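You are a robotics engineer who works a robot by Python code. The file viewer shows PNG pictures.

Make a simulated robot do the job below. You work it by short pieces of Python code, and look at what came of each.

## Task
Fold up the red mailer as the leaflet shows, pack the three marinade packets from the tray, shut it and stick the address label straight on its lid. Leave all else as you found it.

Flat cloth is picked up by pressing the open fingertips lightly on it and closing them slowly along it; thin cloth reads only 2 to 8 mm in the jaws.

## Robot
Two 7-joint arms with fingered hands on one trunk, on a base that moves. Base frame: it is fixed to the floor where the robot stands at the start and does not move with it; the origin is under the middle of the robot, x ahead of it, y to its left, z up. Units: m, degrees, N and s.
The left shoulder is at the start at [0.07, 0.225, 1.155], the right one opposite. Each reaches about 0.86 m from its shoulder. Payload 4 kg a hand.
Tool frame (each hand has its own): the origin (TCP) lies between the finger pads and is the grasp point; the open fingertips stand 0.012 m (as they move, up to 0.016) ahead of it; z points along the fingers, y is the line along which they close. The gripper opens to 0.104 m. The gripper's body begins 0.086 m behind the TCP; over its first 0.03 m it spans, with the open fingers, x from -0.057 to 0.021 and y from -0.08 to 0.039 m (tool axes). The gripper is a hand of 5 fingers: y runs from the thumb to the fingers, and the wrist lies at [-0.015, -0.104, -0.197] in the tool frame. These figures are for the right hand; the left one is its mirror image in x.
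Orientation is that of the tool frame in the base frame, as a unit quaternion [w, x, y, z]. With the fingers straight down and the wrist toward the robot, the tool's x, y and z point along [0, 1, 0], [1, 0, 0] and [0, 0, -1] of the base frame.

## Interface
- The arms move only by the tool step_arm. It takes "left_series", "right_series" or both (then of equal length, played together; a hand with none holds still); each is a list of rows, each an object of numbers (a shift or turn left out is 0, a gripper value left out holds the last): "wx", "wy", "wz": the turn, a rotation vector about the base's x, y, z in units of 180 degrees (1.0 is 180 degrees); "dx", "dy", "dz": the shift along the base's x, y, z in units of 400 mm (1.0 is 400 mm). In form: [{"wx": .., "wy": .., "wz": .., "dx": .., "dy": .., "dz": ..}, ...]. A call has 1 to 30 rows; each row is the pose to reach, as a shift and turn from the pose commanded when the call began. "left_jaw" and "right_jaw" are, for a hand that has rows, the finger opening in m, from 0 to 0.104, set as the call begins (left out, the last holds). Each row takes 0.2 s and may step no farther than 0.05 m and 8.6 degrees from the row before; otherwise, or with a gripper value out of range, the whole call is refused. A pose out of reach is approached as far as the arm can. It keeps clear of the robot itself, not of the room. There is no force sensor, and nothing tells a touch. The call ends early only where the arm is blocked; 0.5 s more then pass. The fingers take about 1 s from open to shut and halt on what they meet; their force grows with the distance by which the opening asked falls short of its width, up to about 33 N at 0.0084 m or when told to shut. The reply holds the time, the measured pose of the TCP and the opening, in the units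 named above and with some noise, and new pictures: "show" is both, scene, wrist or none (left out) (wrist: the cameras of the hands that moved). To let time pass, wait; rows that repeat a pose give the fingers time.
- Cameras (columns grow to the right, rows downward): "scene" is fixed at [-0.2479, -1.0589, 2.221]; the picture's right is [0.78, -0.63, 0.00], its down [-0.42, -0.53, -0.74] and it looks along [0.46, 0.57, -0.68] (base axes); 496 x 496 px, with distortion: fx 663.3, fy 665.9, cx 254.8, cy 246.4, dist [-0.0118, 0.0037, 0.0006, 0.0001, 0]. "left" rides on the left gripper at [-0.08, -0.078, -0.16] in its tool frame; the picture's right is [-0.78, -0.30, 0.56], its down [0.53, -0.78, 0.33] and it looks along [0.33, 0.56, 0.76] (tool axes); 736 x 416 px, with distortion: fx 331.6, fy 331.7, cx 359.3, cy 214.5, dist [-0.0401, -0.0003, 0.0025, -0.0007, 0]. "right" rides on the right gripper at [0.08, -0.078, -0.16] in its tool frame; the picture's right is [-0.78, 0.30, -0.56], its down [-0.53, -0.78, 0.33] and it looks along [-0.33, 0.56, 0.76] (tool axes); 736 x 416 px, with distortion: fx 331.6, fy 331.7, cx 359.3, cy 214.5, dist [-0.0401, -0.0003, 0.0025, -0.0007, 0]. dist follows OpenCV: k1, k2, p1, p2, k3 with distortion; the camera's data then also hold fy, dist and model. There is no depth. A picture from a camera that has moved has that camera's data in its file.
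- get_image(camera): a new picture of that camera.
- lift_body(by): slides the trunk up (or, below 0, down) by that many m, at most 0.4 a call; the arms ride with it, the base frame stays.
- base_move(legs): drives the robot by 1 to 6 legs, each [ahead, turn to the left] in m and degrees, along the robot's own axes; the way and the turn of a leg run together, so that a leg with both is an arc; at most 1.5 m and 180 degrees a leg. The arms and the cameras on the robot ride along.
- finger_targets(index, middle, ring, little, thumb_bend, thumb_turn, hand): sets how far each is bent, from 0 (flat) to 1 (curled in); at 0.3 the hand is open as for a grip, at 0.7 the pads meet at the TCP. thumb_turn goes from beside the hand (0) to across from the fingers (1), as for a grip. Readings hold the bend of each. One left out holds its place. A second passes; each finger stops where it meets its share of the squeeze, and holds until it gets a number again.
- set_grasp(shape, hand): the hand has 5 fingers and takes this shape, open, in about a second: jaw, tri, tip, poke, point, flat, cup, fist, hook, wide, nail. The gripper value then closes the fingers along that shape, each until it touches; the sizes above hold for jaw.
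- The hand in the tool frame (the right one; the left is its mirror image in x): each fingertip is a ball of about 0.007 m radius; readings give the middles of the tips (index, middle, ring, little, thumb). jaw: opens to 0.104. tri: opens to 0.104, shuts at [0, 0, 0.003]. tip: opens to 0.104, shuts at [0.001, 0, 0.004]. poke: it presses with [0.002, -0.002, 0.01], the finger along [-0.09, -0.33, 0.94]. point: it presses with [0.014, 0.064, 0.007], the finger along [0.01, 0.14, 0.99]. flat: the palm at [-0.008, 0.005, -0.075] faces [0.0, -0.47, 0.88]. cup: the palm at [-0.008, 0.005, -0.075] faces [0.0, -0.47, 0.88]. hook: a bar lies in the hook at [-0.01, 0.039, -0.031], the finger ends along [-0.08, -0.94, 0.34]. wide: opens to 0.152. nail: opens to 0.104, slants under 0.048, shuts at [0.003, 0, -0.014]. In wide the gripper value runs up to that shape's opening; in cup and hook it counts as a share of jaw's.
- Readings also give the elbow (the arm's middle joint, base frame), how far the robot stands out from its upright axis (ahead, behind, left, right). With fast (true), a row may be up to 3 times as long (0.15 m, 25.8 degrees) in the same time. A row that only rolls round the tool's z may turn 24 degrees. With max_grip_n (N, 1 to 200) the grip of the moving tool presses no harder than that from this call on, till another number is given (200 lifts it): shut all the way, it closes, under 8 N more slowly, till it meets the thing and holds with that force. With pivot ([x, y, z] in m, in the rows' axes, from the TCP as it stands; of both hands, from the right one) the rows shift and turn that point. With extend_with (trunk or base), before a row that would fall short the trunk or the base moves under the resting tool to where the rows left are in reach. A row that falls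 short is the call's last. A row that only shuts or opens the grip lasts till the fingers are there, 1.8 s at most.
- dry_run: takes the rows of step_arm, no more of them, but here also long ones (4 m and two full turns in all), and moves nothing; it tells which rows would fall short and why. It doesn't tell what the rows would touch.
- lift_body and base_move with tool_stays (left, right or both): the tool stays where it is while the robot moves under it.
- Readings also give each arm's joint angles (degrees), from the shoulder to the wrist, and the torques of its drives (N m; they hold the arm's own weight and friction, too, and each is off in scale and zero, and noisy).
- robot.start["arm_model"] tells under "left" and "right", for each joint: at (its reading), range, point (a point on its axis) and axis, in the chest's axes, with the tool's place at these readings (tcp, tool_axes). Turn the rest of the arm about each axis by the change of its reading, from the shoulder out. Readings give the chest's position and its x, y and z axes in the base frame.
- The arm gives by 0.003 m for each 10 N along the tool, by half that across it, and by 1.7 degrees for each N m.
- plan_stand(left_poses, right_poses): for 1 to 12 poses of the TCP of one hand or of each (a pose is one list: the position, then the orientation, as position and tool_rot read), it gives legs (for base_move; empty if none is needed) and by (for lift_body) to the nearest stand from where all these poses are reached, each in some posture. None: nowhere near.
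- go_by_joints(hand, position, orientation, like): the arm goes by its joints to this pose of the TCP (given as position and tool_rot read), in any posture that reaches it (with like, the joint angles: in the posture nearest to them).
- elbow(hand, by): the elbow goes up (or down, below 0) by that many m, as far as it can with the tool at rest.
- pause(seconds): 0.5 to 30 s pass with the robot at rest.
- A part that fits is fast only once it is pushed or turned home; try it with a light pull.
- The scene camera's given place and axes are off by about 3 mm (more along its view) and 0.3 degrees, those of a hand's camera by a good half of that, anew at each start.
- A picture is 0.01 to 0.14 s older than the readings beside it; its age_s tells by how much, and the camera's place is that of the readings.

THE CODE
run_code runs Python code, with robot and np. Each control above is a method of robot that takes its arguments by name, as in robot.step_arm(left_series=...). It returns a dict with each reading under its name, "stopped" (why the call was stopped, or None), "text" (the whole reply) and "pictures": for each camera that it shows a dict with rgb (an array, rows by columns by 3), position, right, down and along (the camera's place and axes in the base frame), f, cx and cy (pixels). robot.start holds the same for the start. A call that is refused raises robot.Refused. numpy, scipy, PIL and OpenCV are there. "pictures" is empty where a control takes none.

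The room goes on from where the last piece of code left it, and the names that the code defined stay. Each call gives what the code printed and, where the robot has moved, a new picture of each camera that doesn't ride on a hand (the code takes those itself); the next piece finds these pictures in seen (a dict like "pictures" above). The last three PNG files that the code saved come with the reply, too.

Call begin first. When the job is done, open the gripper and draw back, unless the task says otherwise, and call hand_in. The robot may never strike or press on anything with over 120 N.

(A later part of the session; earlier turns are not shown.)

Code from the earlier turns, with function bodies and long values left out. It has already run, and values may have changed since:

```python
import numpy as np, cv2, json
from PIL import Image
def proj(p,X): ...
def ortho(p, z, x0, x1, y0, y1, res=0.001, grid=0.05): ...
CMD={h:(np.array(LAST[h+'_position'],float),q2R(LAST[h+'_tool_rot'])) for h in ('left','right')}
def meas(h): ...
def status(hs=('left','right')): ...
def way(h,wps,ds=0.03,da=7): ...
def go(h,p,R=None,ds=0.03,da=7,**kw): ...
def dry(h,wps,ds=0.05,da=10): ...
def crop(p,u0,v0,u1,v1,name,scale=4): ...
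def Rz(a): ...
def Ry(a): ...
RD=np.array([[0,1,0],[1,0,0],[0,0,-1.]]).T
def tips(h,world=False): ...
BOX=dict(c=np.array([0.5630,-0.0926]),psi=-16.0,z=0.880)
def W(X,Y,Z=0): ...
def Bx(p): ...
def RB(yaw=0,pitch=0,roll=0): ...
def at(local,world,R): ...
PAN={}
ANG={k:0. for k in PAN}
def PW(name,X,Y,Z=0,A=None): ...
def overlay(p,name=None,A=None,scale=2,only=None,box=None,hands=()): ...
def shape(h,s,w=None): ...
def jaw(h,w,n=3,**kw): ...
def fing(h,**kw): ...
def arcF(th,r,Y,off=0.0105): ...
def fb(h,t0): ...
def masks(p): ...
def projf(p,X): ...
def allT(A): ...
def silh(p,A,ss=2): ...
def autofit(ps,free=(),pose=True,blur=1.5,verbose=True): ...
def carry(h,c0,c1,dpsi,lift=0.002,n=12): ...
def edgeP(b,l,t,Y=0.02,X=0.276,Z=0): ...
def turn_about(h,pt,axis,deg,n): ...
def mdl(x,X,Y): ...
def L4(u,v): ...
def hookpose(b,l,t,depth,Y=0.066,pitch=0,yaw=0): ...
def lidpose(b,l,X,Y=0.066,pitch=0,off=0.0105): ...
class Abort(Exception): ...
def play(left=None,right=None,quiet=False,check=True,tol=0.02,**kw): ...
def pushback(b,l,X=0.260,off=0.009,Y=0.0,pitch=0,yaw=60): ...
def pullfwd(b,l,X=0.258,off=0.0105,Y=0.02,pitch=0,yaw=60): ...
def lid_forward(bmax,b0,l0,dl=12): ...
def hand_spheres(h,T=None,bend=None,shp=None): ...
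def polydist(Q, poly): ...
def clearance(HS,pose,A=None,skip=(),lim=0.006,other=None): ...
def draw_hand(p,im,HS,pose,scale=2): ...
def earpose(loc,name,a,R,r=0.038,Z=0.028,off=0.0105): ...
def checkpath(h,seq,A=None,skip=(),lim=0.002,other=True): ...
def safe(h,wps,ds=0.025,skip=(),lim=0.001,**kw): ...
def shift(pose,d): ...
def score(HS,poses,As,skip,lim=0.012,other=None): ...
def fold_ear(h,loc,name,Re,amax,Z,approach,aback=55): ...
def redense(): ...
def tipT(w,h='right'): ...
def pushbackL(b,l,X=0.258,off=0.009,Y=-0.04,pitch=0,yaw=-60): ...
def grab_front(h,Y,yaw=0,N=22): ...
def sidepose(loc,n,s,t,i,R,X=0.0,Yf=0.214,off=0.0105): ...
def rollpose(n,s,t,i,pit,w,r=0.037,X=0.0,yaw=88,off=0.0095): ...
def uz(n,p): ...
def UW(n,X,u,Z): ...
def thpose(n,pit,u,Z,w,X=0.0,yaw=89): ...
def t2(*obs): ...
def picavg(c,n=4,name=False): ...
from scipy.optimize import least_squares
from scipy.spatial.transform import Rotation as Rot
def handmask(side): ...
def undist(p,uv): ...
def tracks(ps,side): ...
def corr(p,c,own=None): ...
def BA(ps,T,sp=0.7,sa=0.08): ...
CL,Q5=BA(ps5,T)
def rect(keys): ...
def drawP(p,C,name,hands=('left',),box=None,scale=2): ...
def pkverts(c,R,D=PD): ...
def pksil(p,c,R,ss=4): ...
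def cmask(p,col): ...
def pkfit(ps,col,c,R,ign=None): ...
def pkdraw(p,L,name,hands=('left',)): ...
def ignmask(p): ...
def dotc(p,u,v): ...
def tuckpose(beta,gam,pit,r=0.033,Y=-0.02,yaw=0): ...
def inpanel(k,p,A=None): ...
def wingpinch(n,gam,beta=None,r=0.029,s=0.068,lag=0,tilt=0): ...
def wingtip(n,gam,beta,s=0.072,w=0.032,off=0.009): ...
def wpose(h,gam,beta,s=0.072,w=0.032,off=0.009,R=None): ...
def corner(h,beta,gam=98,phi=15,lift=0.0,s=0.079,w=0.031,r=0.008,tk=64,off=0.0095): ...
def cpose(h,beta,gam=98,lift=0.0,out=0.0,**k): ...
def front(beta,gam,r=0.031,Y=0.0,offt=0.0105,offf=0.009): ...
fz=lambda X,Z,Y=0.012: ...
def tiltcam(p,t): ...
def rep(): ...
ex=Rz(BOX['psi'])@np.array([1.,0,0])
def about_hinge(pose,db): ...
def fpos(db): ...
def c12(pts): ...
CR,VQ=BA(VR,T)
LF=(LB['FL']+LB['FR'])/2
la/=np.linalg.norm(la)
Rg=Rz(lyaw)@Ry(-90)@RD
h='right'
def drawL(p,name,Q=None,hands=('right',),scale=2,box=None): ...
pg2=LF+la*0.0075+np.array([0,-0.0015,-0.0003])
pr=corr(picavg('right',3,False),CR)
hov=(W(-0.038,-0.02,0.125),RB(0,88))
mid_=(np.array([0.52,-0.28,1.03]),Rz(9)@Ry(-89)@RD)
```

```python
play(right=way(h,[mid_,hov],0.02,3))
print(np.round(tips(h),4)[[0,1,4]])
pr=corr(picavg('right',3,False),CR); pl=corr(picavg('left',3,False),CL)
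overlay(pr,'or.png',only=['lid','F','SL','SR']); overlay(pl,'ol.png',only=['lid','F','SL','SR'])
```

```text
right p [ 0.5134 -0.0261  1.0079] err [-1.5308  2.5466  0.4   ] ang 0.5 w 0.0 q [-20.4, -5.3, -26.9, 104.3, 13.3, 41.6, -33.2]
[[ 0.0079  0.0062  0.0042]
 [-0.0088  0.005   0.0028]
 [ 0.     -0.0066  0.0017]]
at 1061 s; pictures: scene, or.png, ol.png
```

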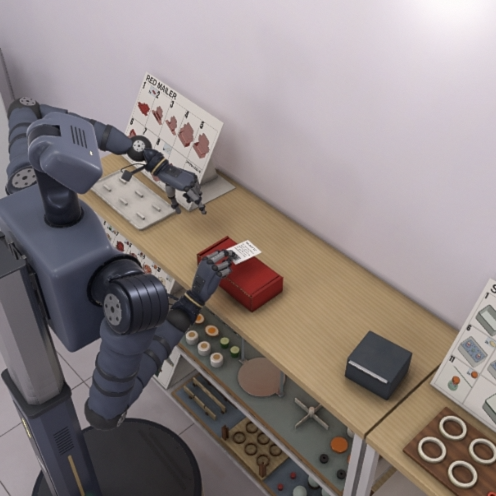

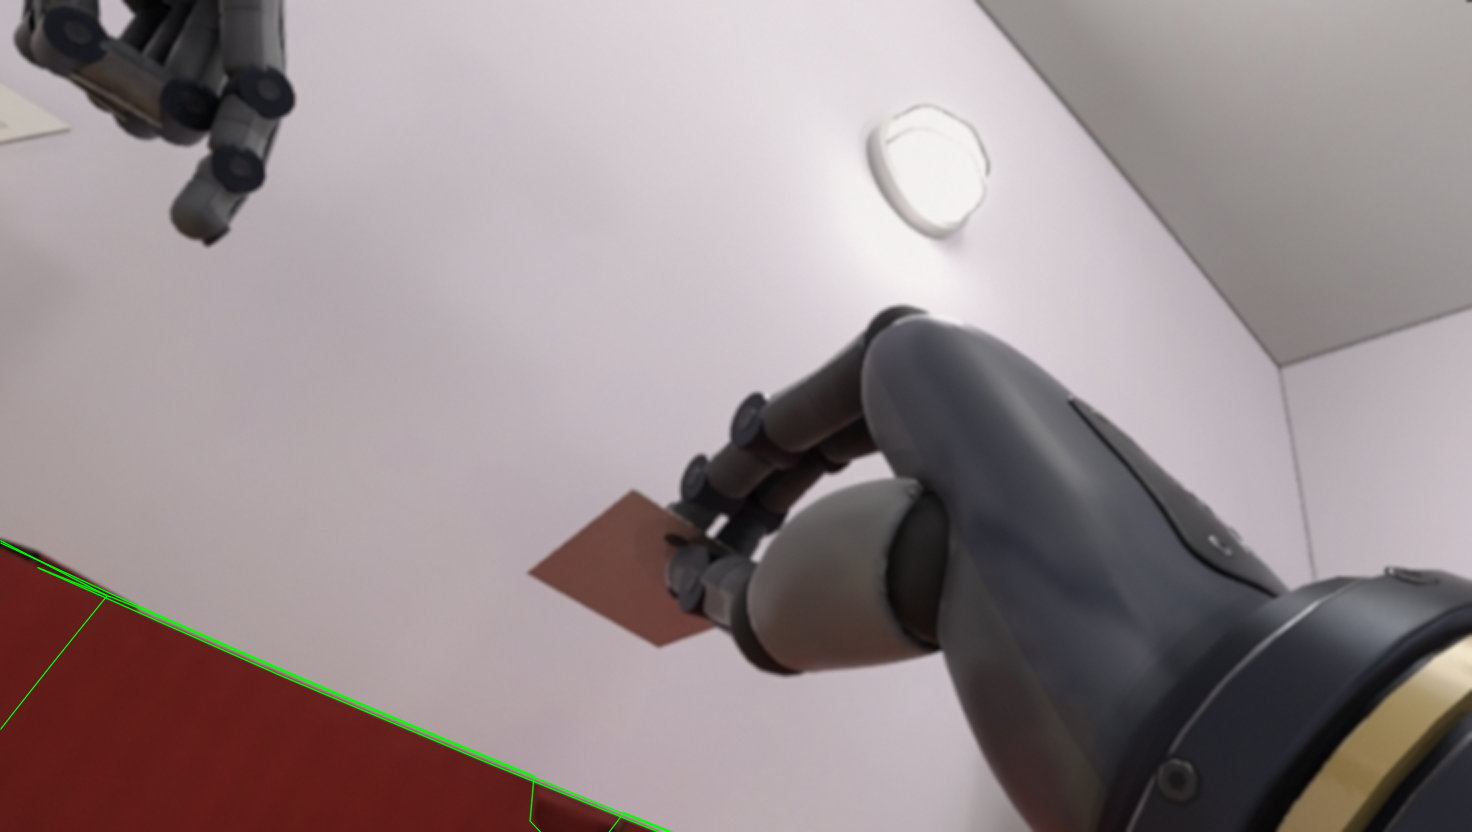

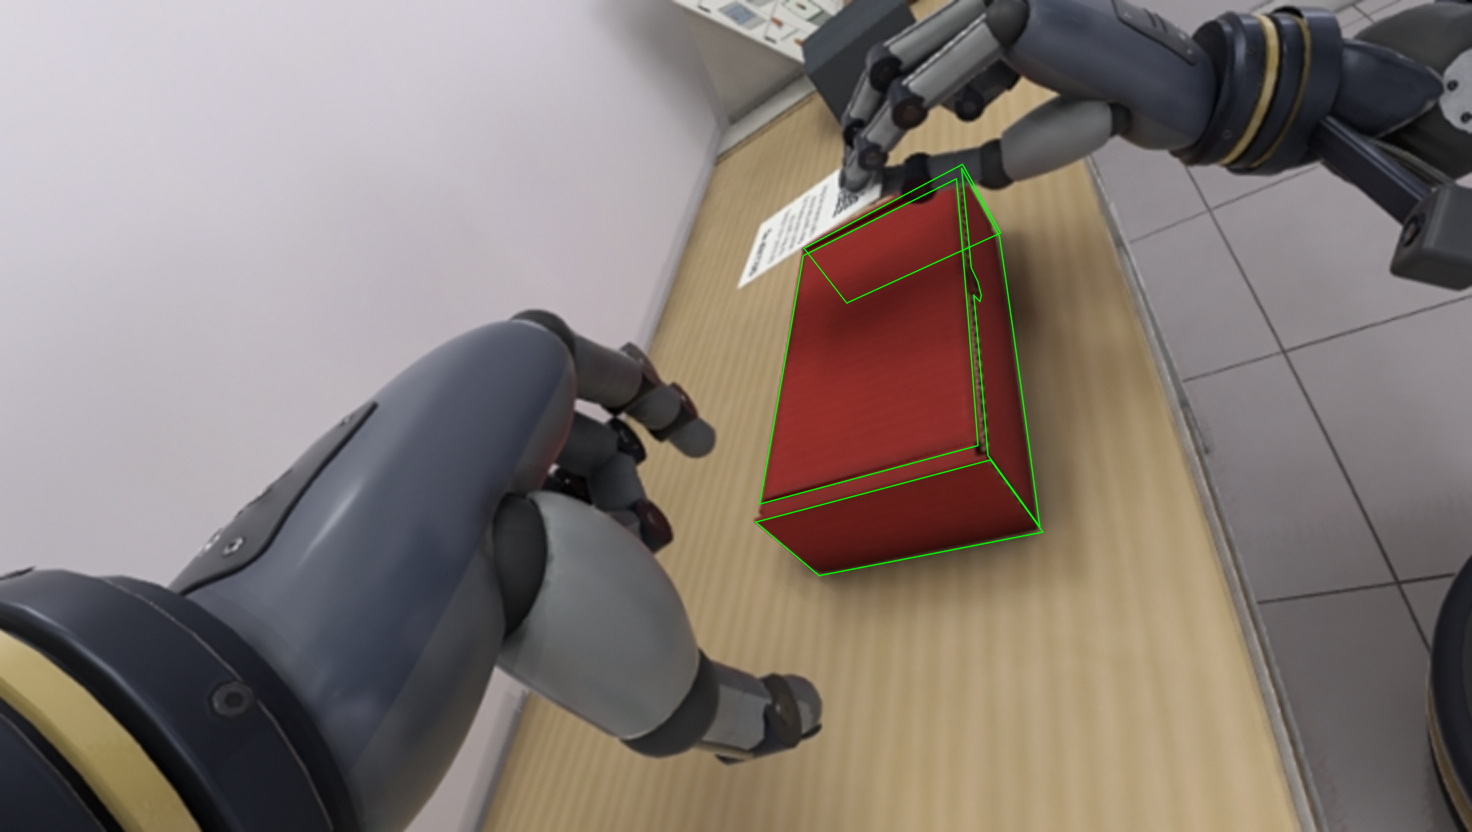

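```python
shape('left','point'); fing('left',thumb_turn=1.0,thumb_bend=0.45); PL_=np.array(tips('left')); print(np.round(PL_,4).tolist())
LT=PL_[0]
v1=at(LT,W(0.06,0.055,0.125),RB(-90,5,0))
print({k:v for k,v in checkpath('left',way('left',[v1],0.006,3),lim=0.04).items()})
safe('left',[v1])
pl=corr(picavg('left',4,False),CL); pr=corr(picavg('right',4,False),CR); PRH=meas('right')
overlay(pl,'ol.png',only=['lid','F','SL','SR']); crop(pl,370,40,640,300,'l.png',5); crop(pr,240,220,400,340,'r.png',8)
```

```text
[[-0.0136, 0.0629, -0.0002], [0.01, -0.0078, -0.057], [0.0252, -0.011, -0.0622], [0.0364, -0.0109, -0.0651], [-0.0013, -0.0338, 0.004]]
{('wrist', 'leaflet'): (17.2, 11)}
left p [0.6149 0.1156 1.0008] err [-2.7679 -0.1325 -1.0187] ang 0.4 w 0.0893 q [98.7, 39.8, -115.1, 85.8, -41.4, 45.5, 114.1]
at 1065 s; pictures: scene, ol.png, l.png, r.png
```

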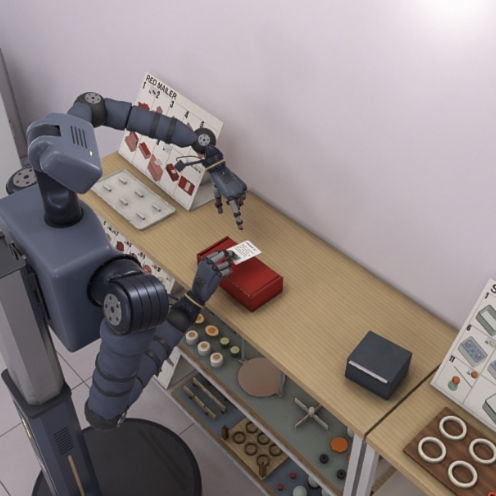

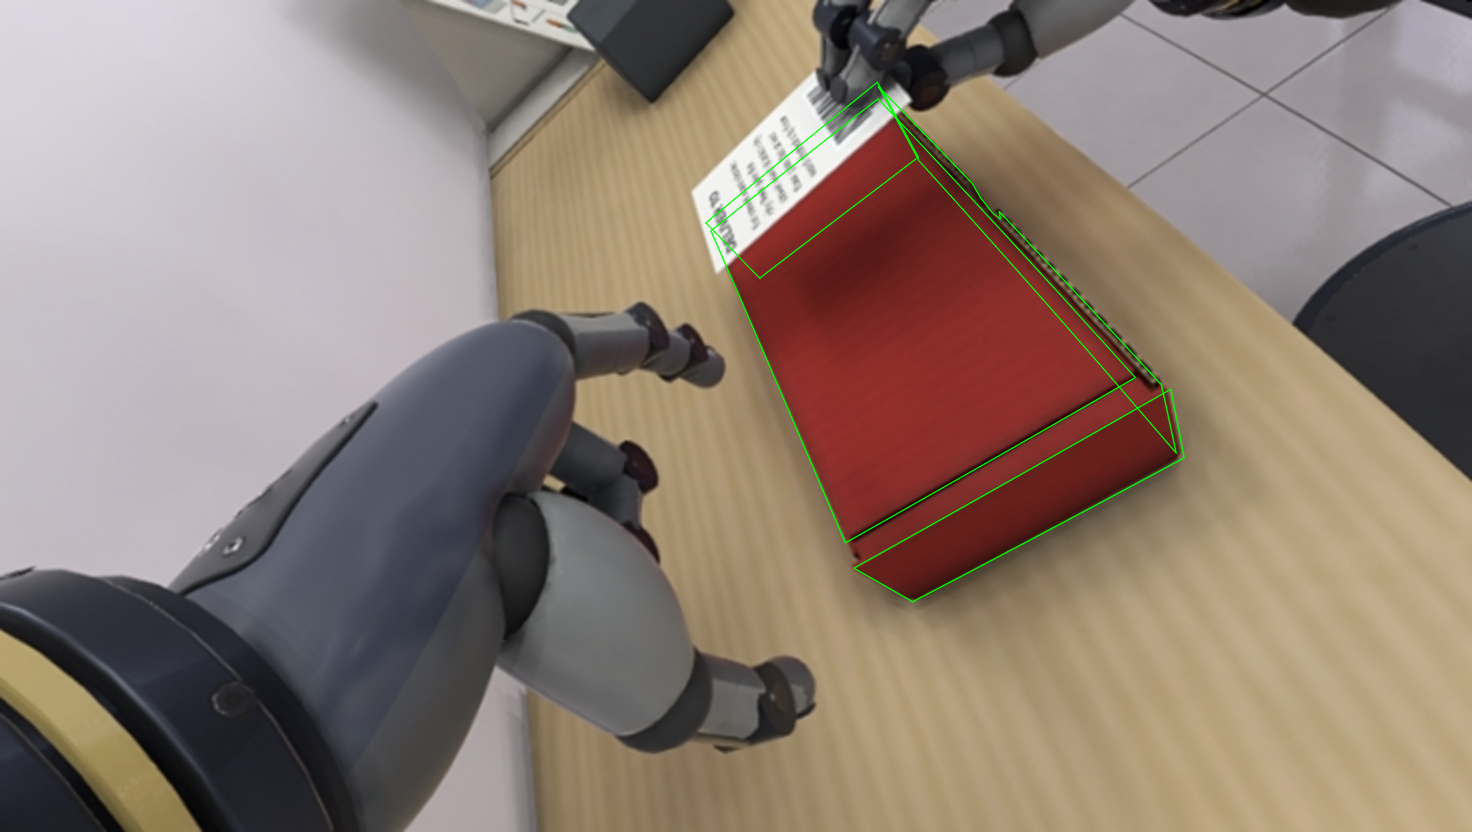

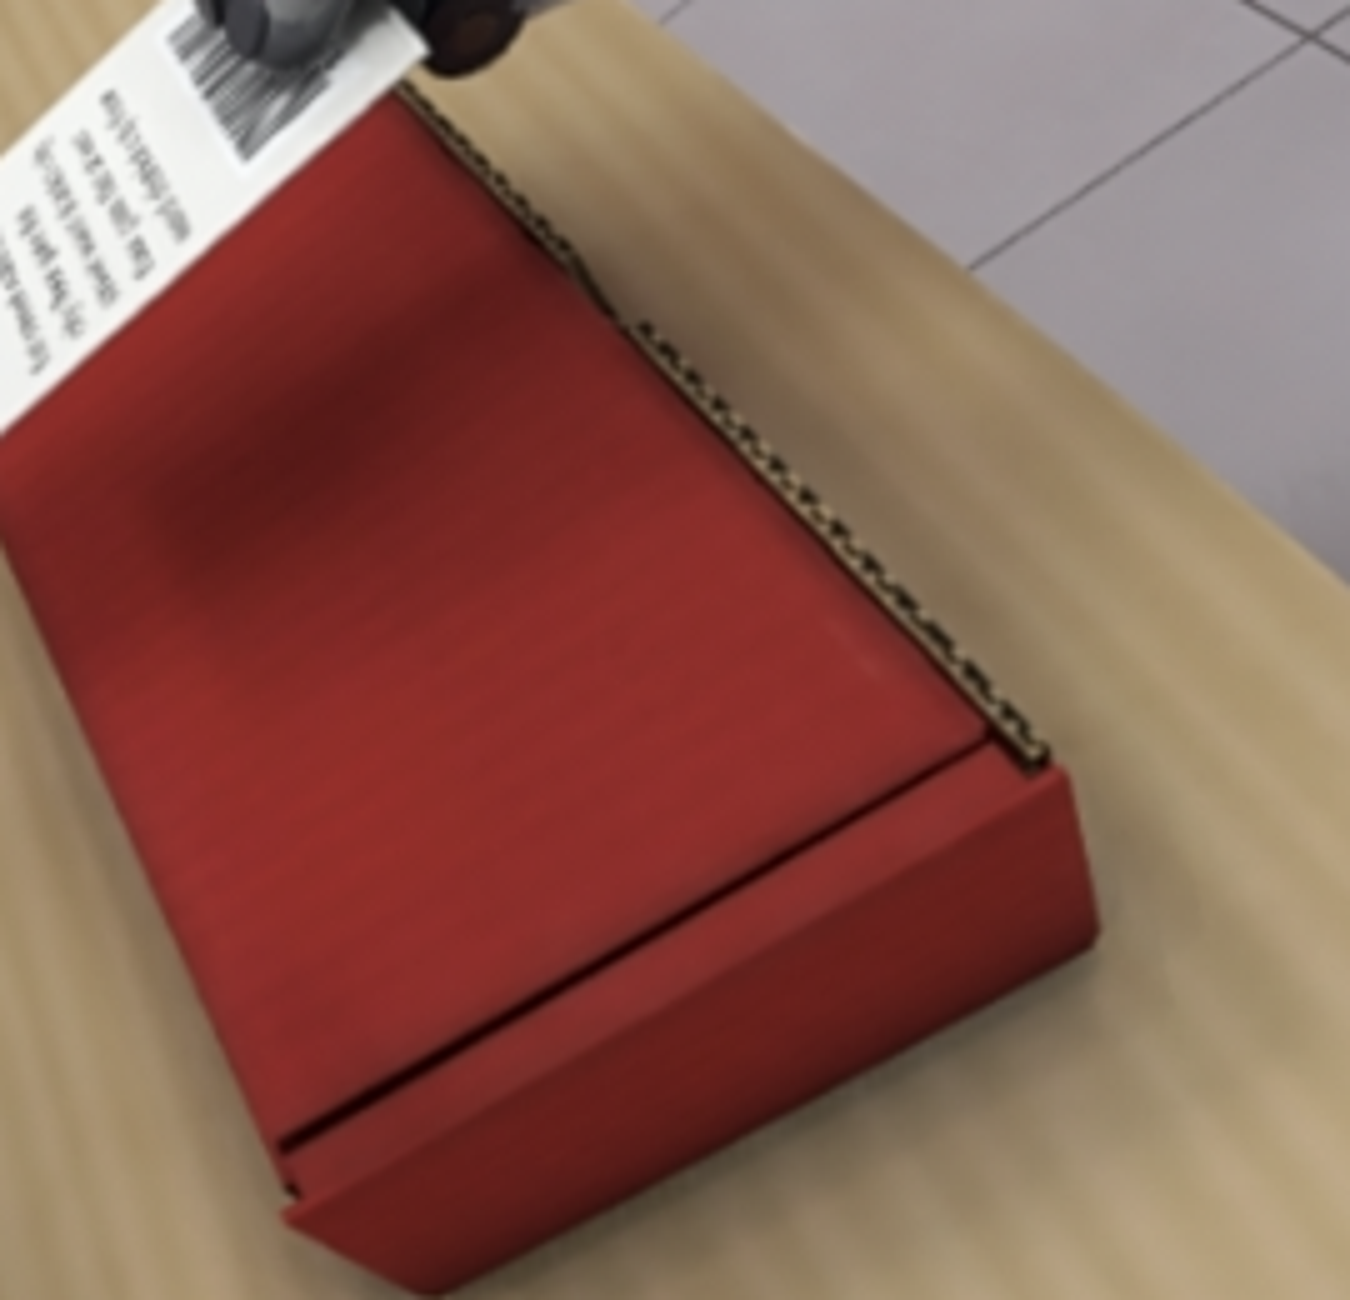

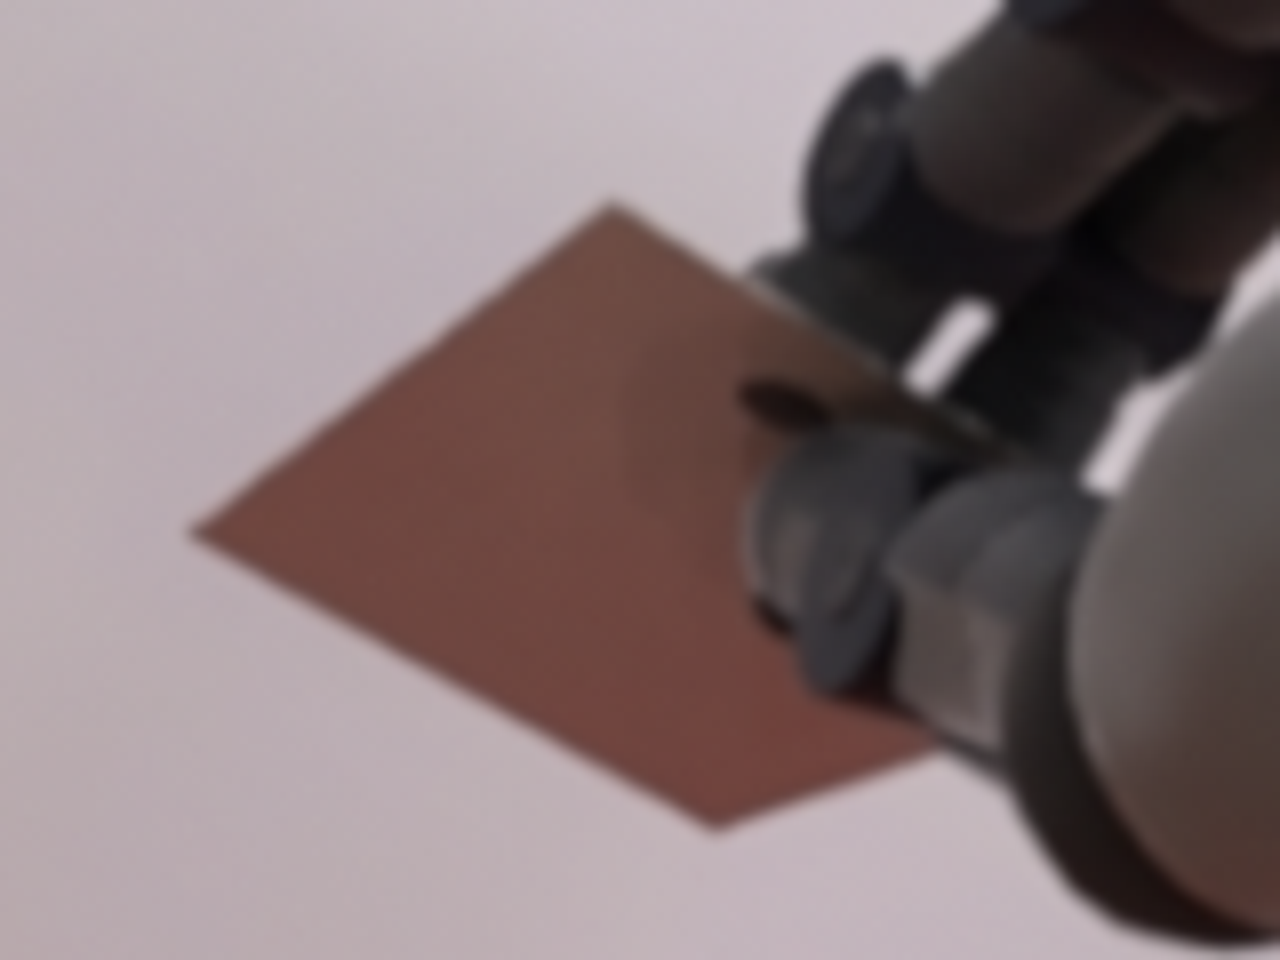

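```python
LL={'FL':(-0.045,0.03,0),'FR':(-0.045,-0.03,0),'BR':(0.045,-0.03,0),'BL':(0.045,0.03,0)}
def labfit(obs,x0=None):
    x0=np.r_[W(0,-0.02,0.12),0,0,np.radians(BOX['psi'])] if x0 is None else x0
    def res(x):
        R=Rot.from_rotvec(x[3:]).as_matrix(); return np.concatenate([proj(p,x[:3]+R@np.array(LL[k]))[0]-np.array(uv) for p,k,uv in obs])
    s=least_squares(res,x0,x_scale=[.001]*3+[.01]*3); R=Rot.from_rotvec(s.x[3:]).as_matrix()
    print('res',np.round(s.fun,1),'centre',np.round(Bx(s.x[:3]),4),'ypr',np.round(Rot.from_matrix(Rz(BOX['psi']).T@R).as_euler('ZYX',degrees=True),1))
    return s.x[:3],R
cr_=lambda u,v,u0,v0,s:((u+0.5)/s-0.5+u0,(v+0.5)/s-0.5+v0)
oR=[(pr,'FL',cr_(613,197,240,220,8)),(pr,'BL',cr_(183,532,240,220,8)),(pr,'BR',cr_(716,834,240,220,8))]
oL=[(pl,'BR',cr_(691,190,0,0,2)),(pl,'BL',cr_(717,274,0,0,2)),(pl,'FL',cr_(432,50,370,40,5))]
autofit([pl],[]) 
labfit(oR); labfit(oL); lc,lR=labfit(oR+oL)
LH=(PRH[1].T@(lc-PRH[0]),PRH[1].T@lR); print(LH)
print('front edge in tool',LH[0]+LH[1]@[-0.045,0,0])
```

```text
c [ 0.5528 -0.0071] psi 3.8 {} rms 0.085
res [ 0. -0.  0. -0.  0. -0.] centre [-0.005  -0.0177  0.1206] ypr [-3.6  6.2  2.5]
res [0. 0. 0. 0. 0. 0.] centre [-0.0048 -0.0174  0.1219] ypr [-3.4  6.7  1. ]
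res [ 0.4 -0.1 -0.   0.2  0.2 -0.6  0.6  0.5 -0.2 -0.2 -0.1  0.5] centre [-0.0047 -0.0179  0.1211] ypr [-3.5  6.5  1.8]
(array([-0.0017, -0.003 ,  0.0363]), array([[-0.0527,  0.998 , -0.0358],
       [-0.07  ,  0.032 ,  0.997 ],
       [ 0.9962,  0.0551,  0.0682]]))
front edge in tool [ 0.0006  0.0002 -0.0085]
at 1065 s; pictures: none, as the robot has not moved
```

```python
BOX['psi']=3.75; BOX['c']=np.array([0.5525,-0.0069]); ANG['lid']=91.3
def labpose(tau_,gap,dX=0,dY=0,dpsi=0):
    Rl=Rz(BOX['psi']+dpsi)@Ry(tau_); far=W(0.0455+dX,-0.02+dY,0.0592+gap); c=far-Rl@[0.045,0,0]
    Rt=Rl@LH[1].T; return c-Rt@LH[0],Rt
for t in (13,15,17,20):
    ps_=labpose(t,0); print(t,np.round(Bx(ps_[0]),4),clearance(hand_spheres('right'),ps_,lim=0.012))
print(dry('right',[labpose(17,0.02),labpose(17,0),(labpose(17,0)[0]-0.05*ex,labpose(17,0)[1])])[:150])
pin=at(LT,W(0.040,-0.02,0.070),RB(-90,15,-10))
print(dry('left',[(pin[0]+[0,0,0.03],pin[1]),pin])[:100])
print(clearance(hand_spheres('left'),pin,lim=0.04,other=(hand_spheres('right'),labpose(17,0))))
```

```text
13 [-0.0338 -0.0202  0.0779] {('thumb_d', 'F'): -4.1, ('thumb_m', 'F'): -4.6, ('thumb_d', 'lid'): -2.7, ('thumb_m', 'lid'): 0.6, ('thumb_d', 'tuck'): -0.9, ('thumb_m', 'tuck'): -0.6}
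15 [-0.0331 -0.0202  0.0807] {('thumb_d', 'F'): -0.8, ('thumb_m', 'F'): -1.3, ('thumb_d', 'lid'): 0.5, ('thumb_m', 'lid'): 2.0, ('thumb_d', 'tuck'): 2.5, ('thumb_m', 'tuck'): 2.0}
17 [-0.0323 -0.0202  0.0834] {('thumb_d', 'F'): 2.8, ('thumb_m', 'F'): 2.3, ('thumb_d', 'lid'): 3.8, ('thumb_m', 'lid'): 4.4, ('thumb_d', 'tuck'): 5.6, ('thumb_m', 'tuck'): 5.1}
20 [-0.0309 -0.0202  0.0875] {('thumb_d', 'F'): 8.2, ('thumb_m', 'F'): 7.7, ('thumb_d', 'lid'): 8.9, ('thumb_m', 'lid'): 8.7, ('thumb_d', 'tuck'): 10.6, ('thumb_m', 'tuck'): 10.1}
every row is in reach
right fingertips at the last pose, as now bent (base frame): [[0.476, -0.022, 0.97], [0.477, -0.039, 0.971], [0.41, -0.063, 0.97
every row is in reach
left fingertips at the last pose, as now bent (base frame): [[0.593, -0.025, 0
{('thumb_d', 'base'): 27.3, ('middle_p', 'B'): 22.1, ('ring_d', 'B'): 34.5, ('thumb_d', 'B'): -6.4, ('thumb_m', 'B'): -6.0, ('ring_m', 'B'): 30.6, ('index_d', 'B'): 13.4, ('ring_p', 'B'): 30.1, ('thumb_p', 'B'): 23.1, ('index_m', 'B'): 24.0, ('middle_m', 'B'): 22.6, ('middle_d', 'B'): 25.8, ('middle_p', 'lid'): 20.7, ('ring_d', 'lid'): 34.3, ('thumb_d', 'lid'): -8.0, ('thumb_m', 'lid'): -8.5, ('ring_m', 'lid'): 30.7, ('index_d', 'lid'): 1.6, ('ring_p', 'lid'): 30.2, ('thumb_p', 'lid'): 20.8, ('index_m', 'lid'): 18.7, ('middle_m', 'lid'): 21.2, ('middle_d', 'lid'): 24.4, ('thumb_d', 'wingL'): 9.9, ('thumb_m', 'wingL'): 9.4, ('thumb_p', 'wingL'): 24.9, ('thumb_d', 'eBL'): 18.1, ('thumb_m', 'eBL'): 17.6, ('thumb_p', 'eBL'): 29.6, ('thumb_d', 'SL'): 20.8, ('thumb_m', 'SL'): 19.9, ('thumb_p', 'SL'): 29.1, ('thumb_d', 'TL'): 13.7, ('thumb_m', 'TL'): 12.7, ('thumb_p', 'TL'): 24.3, ('thumb_d', 'IL'): 11.5, ('thumb_m', 'IL'): 11.0, ('thumb_p', 'IL'): 25.8, ('thumb_d', 'table'): 30.8}
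at 1065 s; pictures: scene
```

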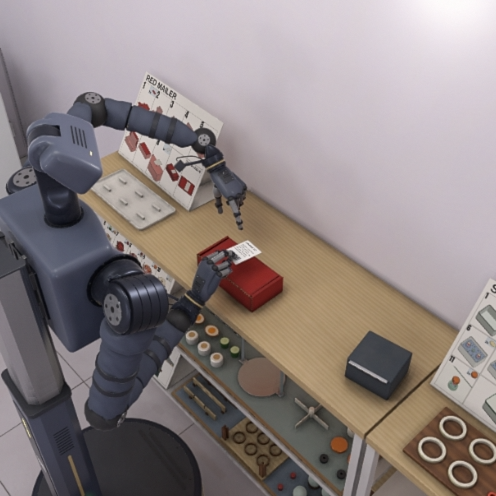

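```python
fing('left',thumb_turn=0.1,thumb_bend=0.3); PL_=np.array(tips('left')); print(np.round(PL_,4).tolist()); LT=PL_[0]
RP=RB(-90,20,-8)
pin=at(LT,W(0.040,-0.02,0.070),RP)
print({k:v for k,v in clearance(hand_spheres('left'),pin,lim=0.03,other=(hand_spheres('right'),labpose(18,0))).items() if k[1] in('lid','otherhand','leaflet')})
play(right=way('right',[labpose(18,0.025),labpose(18,0.008)],0.005,2))
v2=at(LT,W(0.065,0.0,0.10),RB(-90,12,-5)); safe('left',[v2])
pl=corr(picavg('left',4,False),CL); pr=corr(picavg('right',4,False),CR); PRH=meas('right')
def labQ(pose=None):
    p,R=pose or meas('right'); return np.array([p+R@(LH[0]+LH[1]@np.array(LL[k])) for k in('FL','FR','BR','BL')])
TQ=np.array([W(0.0005+x,-0.02+y,0.0578+0.023*x) for x,y,_ in (LL[k] for k in('FL','FR','BR','BL'))])
lidQ=np.array([PW('lid',x,y,-0.0015) for x,y in PAN['lid'][3]])
drawL(pl,'l.png',Q=[labQ(),TQ,lidQ],hands=('left',)); drawL(pr,'r.png',Q=[labQ(),TQ,lidQ])
print(np.round([Bx(q) for q in labQ()],4))
```

```text
[[-0.0136, 0.0629, -0.0002], [0.01, -0.0078, -0.057], [0.0252, -0.011, -0.0622], [0.0364, -0.0109, -0.0651], [-0.0604, -0.0579, -0.0141]]
{('middle_p', 'lid'): 17.7, ('ring_d', 'lid'): 29.9, ('thumb_d', 'lid'): -7.9, ('thumb_m', 'lid'): -1.3, ('ring_m', 'lid'): 28.1, ('index_d', 'lid'): 1.6, ('ring_p', 'lid'): 27.6, ('thumb_p', 'lid'): 22.1, ('index_m', 'lid'): 18.1, ('middle_m', 'lid'): 18.2, ('middle_d', 'lid'): 19.3}
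right p [ 0.5217 -0.026   0.9751] err [-0.3043  3.1182 -0.1717] ang 0.4 w 0.0 q [-19.6, 0.5, -29.5, 108.3, 31.8, 30.0, -46.1]
left p [0.6275 0.0601 0.9696] err [0.6425 0.7573 1.5319] ang 0.2 w 0.1345 q [88.5, 32.1, -108.9, 74.8, -34.3, 47.1, 108.3]
[[-0.0403  0.0131  0.0952]
 [-0.0407 -0.0469  0.0949]
 [ 0.0449 -0.0472  0.0669]
 [ 0.0452  0.0128  0.0673]]
at 1070 s; pictures: scene, l.png, r.png
```

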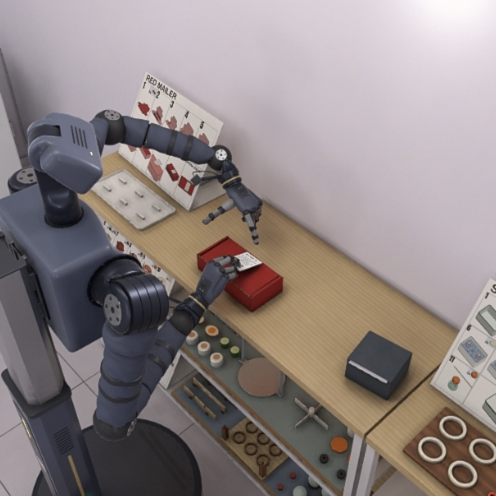

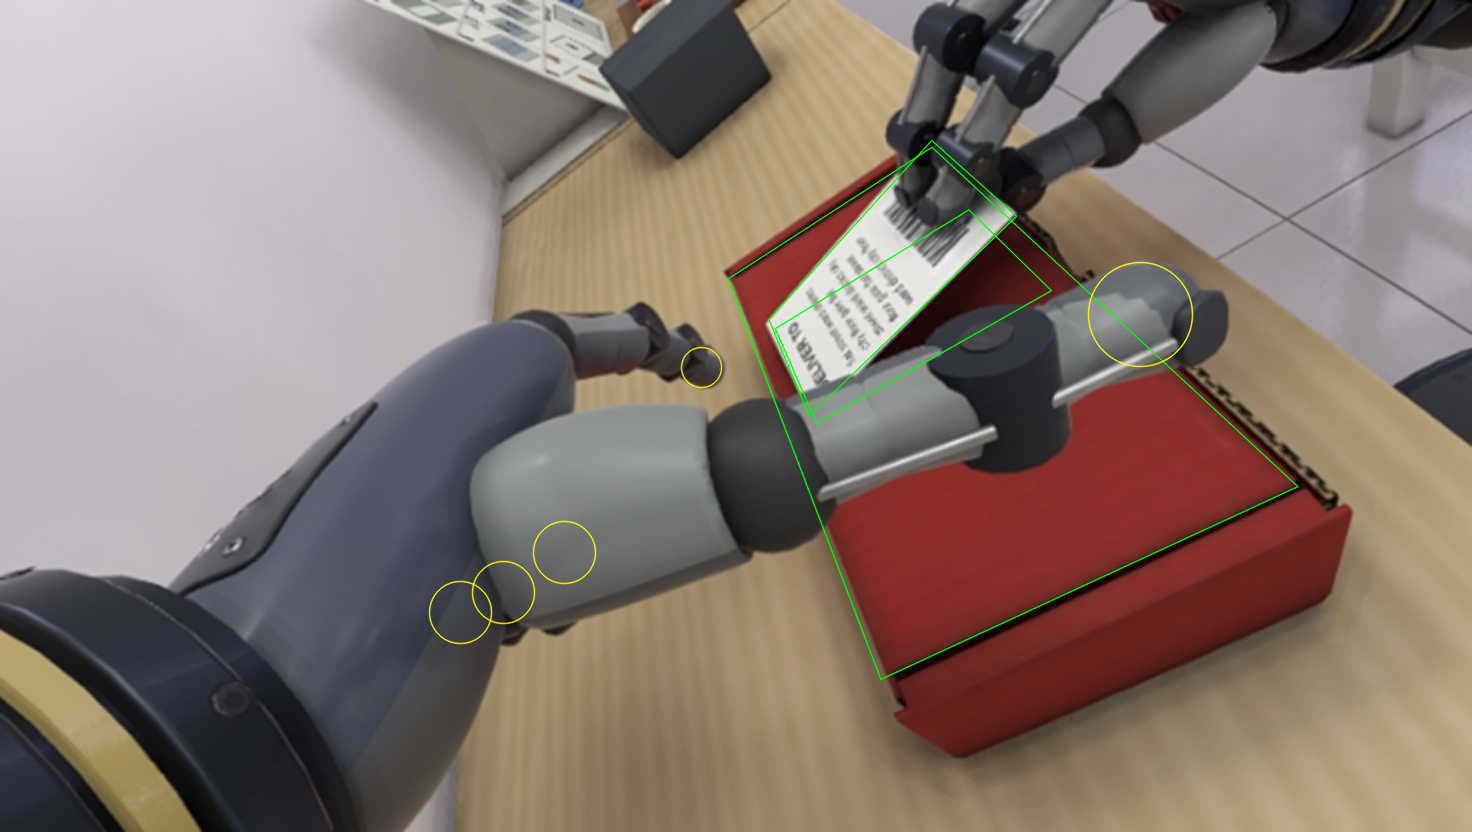

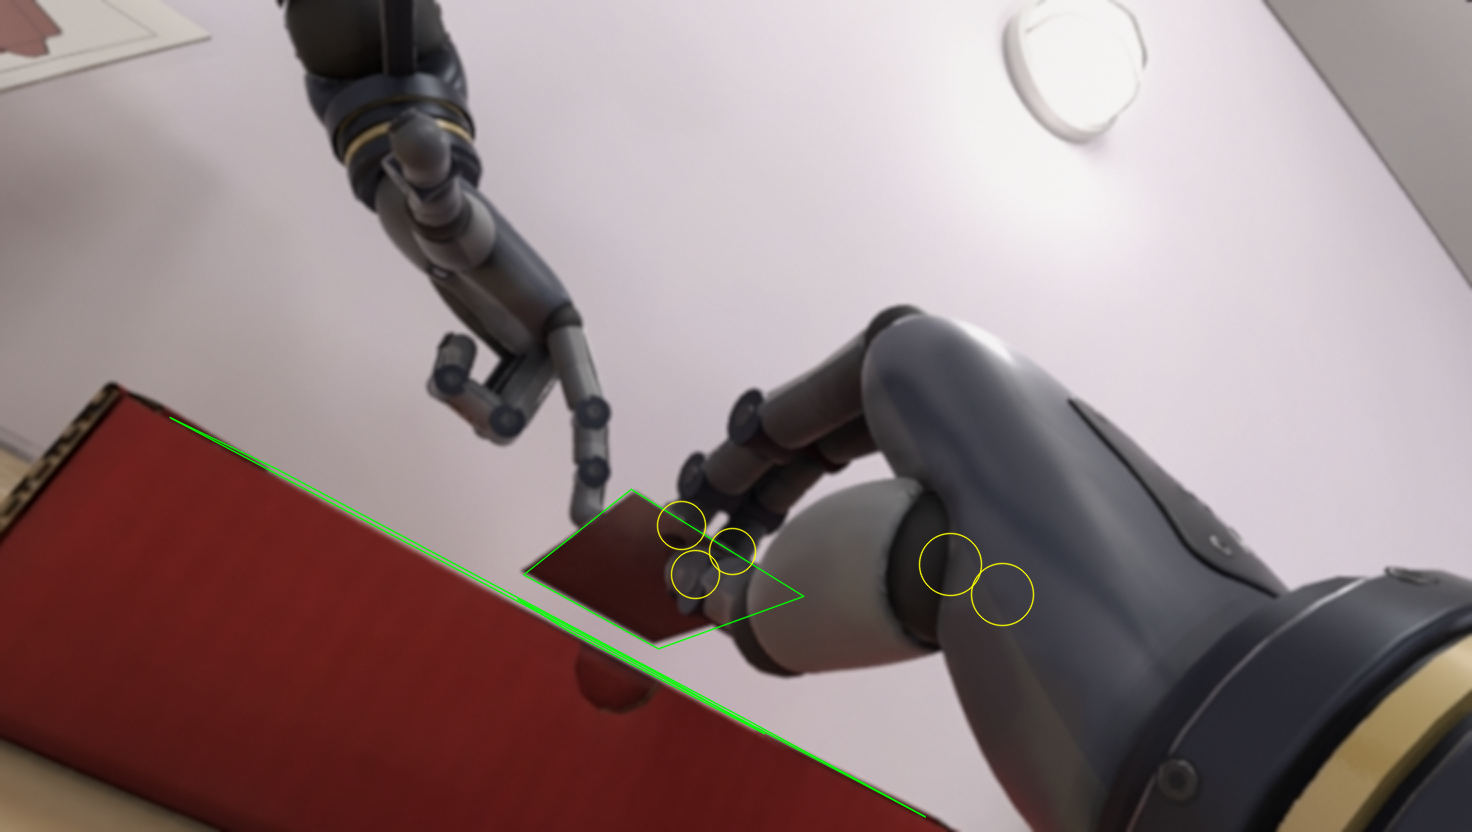

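```python
fing('left',thumb_turn=0.75,thumb_bend=1.0); PL_=np.array(tips('left')); print(np.round(PL_,4).tolist()); LT=PL_[0]
for RP in (RB(-90,20,-8),RB(-90,10,-8)):
    pin=at(LT,W(0.040,-0.02,0.070),RP)
    print({k:v for k,v in clearance(hand_spheres('left'),pin,lim=0.03,other=(hand_spheres('right'),labpose(18,0))).items() if k[1] in('lid','otherhand','leaflet')})
pl=corr(picavg('left',3,False),CL); pr=corr(picavg('right',3,False),CR); PRH=meas('right')
drawL(pl,'l.png',Q=[labQ(),TQ,lidQ],hands=('left',)); crop(pl,360,70,540,230,'l2.png',7); crop(pr,240,220,400,340,'r.png',8)
```

```text
[[-0.0136, 0.0629, -0.0002], [0.01, -0.0078, -0.057], [0.0252, -0.011, -0.0622], [0.0364, -0.0109, -0.0651], [-0.0228, 0.0327, -0.0302]]
{('middle_p', 'lid'): 17.7, ('ring_d', 'lid'): 29.9, ('thumb_d', 'lid'): 17.8, ('thumb_m', 'lid'): 17.3, ('ring_m', 'lid'): 28.1, ('index_d', 'lid'): 1.6, ('ring_p', 'lid'): 27.6, ('index_m', 'lid'): 18.1, ('middle_m', 'lid'): 18.2, ('middle_d', 'lid'): 19.3}
{('middle_p', 'lid'): 24.7, ('thumb_d', 'lid'): 27.7, ('thumb_m', 'lid'): 27.4, ('index_d', 'lid'): 1.5, ('index_m', 'lid'): 19.3, ('middle_m', 'lid'): 25.2}
at 1072 s; pictures: scene, l.png, l2.png, r.png
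```

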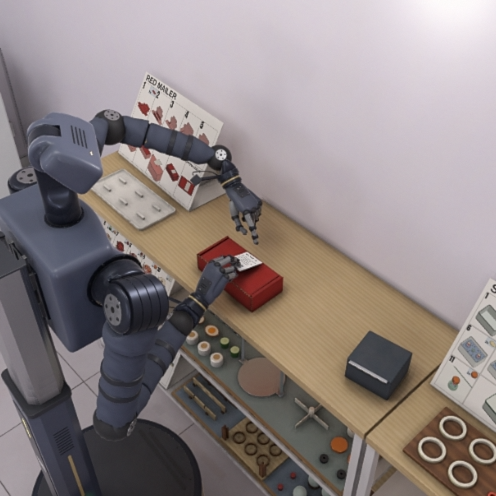

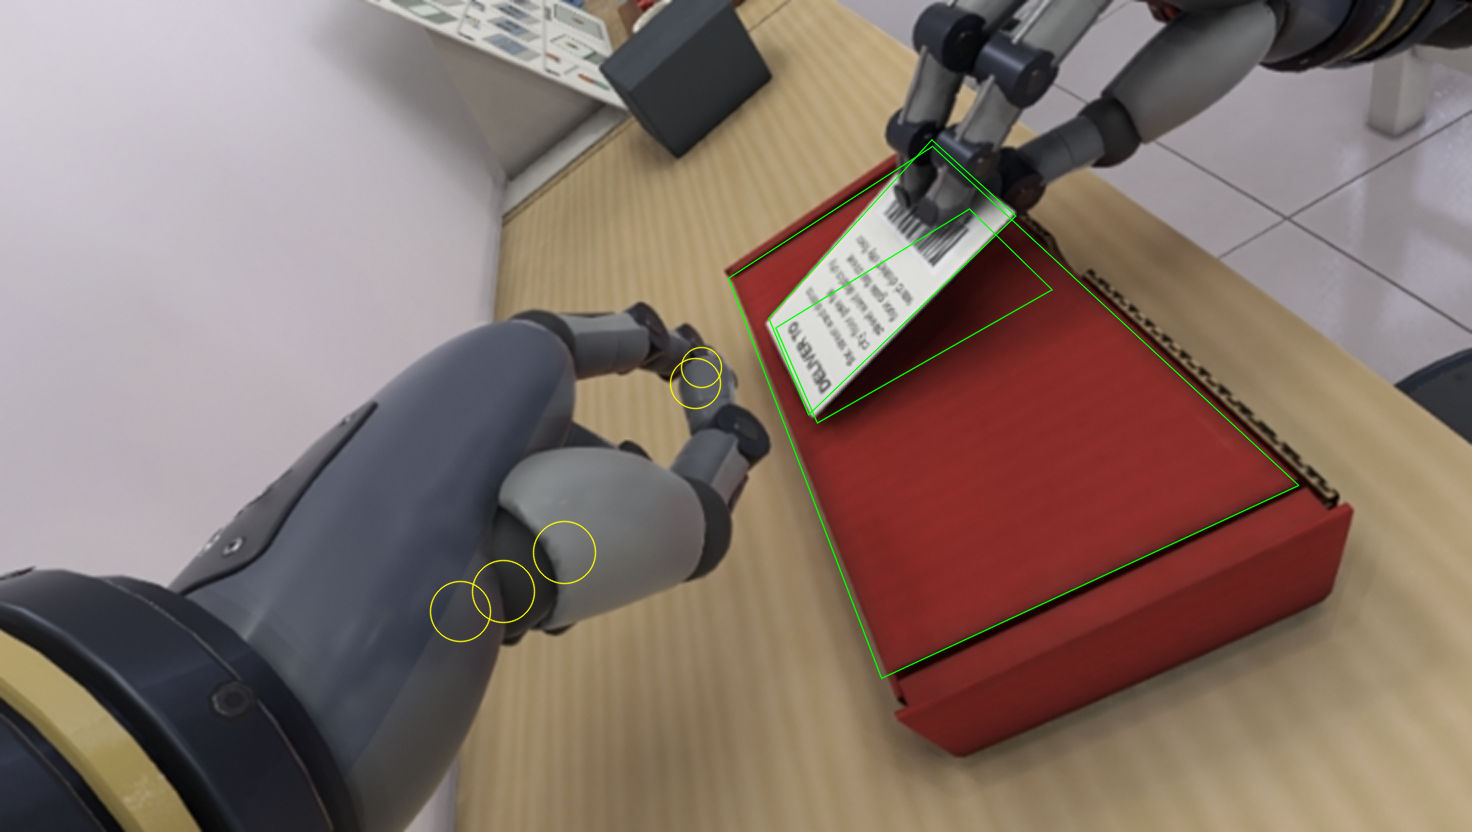

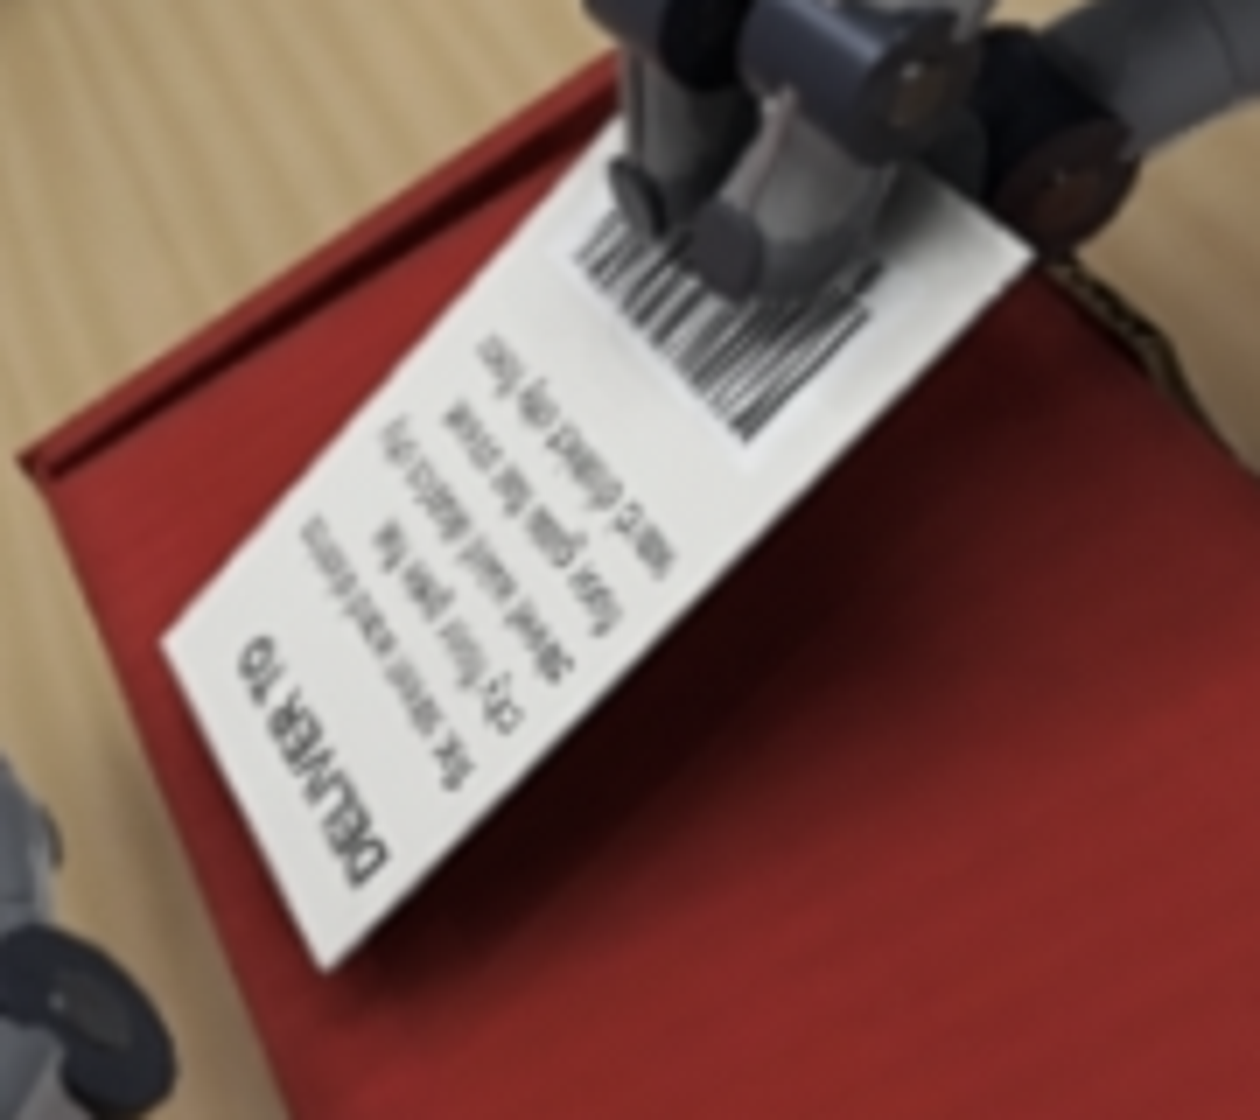

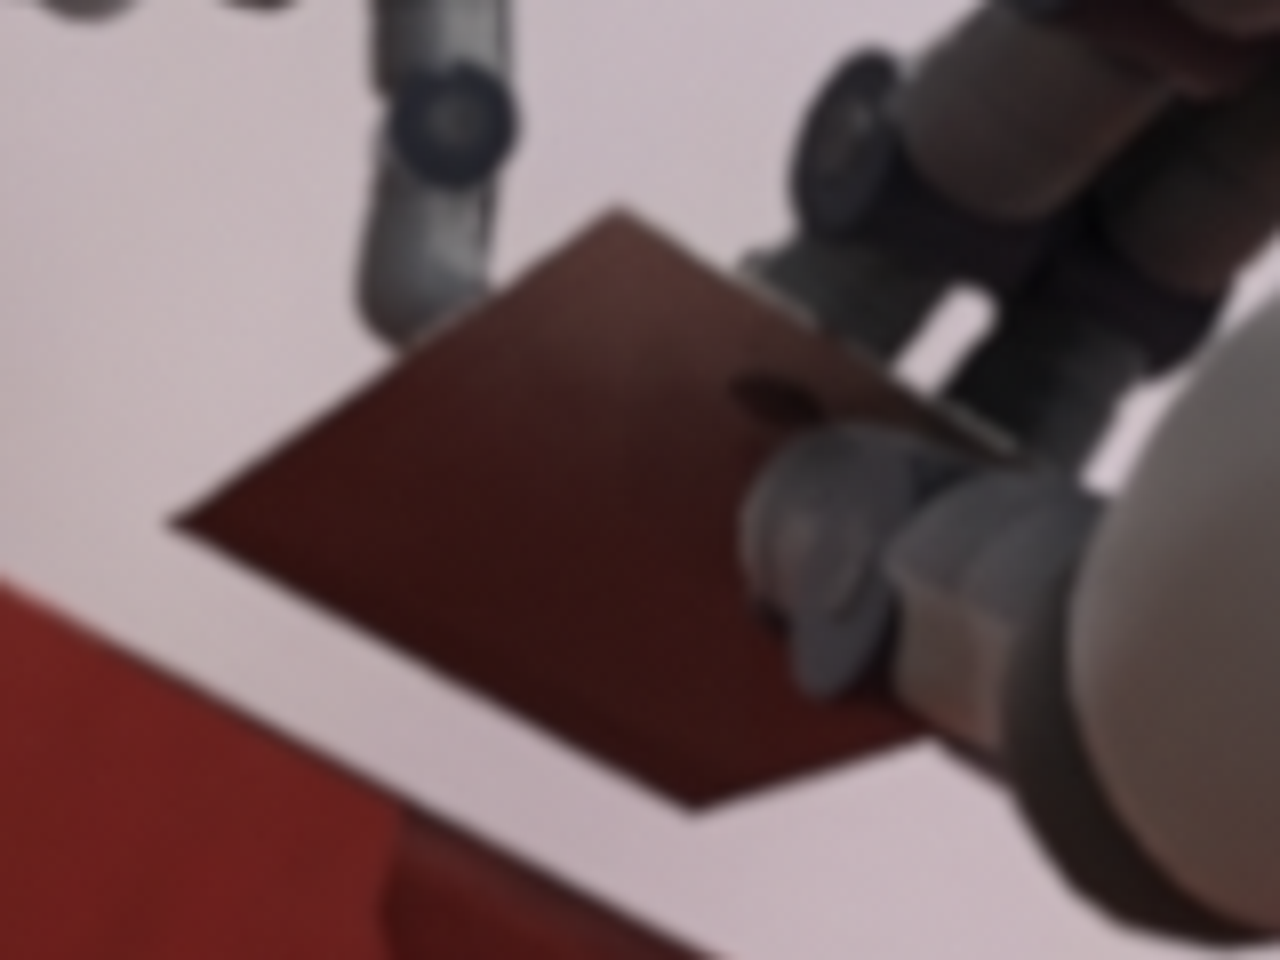

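```python
oR=[(pr,'FL',cr_(617,203,240,220,8)),(pr,'BL',cr_(160,523,240,220,8)),(pr,'BR',cr_(694,816,240,220,8))]
oL=[(pl,'BR',cr_(160,642,360,70,7)),(pl,'BL',cr_(325,975,360,70,7)),(pl,'FL',cr_(1035,255,360,70,7))]
labfit(oR); labfit(oL); lc,lR=labfit(oR+oL)
LH=(PRH[1].T@(lc-PRH[0]),PRH[1].T@lR)
im=ortho(pl,0.8825+0.059,0.48,0.63,-0.135,0.125,res=0.00025,grid=0)
def topix(P_): return np.stack([(0.125-P_[:,1])/0.00025,(0.63-P_[:,0])/0.00025],1)
for q in (lidQ,TQ,np.array([W(x,y,0.059) for x,y in((0.0585,0.1145),(0.0585,-0.1145),(-0.0585,-0.1145),(-0.0585,0.1145))])): cv2.polylines(im,[np.round(topix(q)*16).astype(np.int32)],True,(0,255,0),1,cv2.LINE_AA,4)
Image.fromarray(im).save('o.png')
```

```text
res [ 0. -0.  0.  0.  0.  0.] centre [ 0.0036 -0.0168  0.0814] ypr [ 1.7 17.8  0.1]
res [ 0. -0.  0. -0.  0.  0.] centre [ 0.0032 -0.0168  0.0811] ypr [ 2.  18.3 -0.4]
res [ 0.2 -0.1 -0.4  0.3 -0.2  0.  -0.  -0.2 -0.5 -0.2  0.3  0.1] centre [ 0.0031 -0.0166  0.0813] ypr [ 1.9 18.  -0.1]
at 1072 s; pictures: o.png
```

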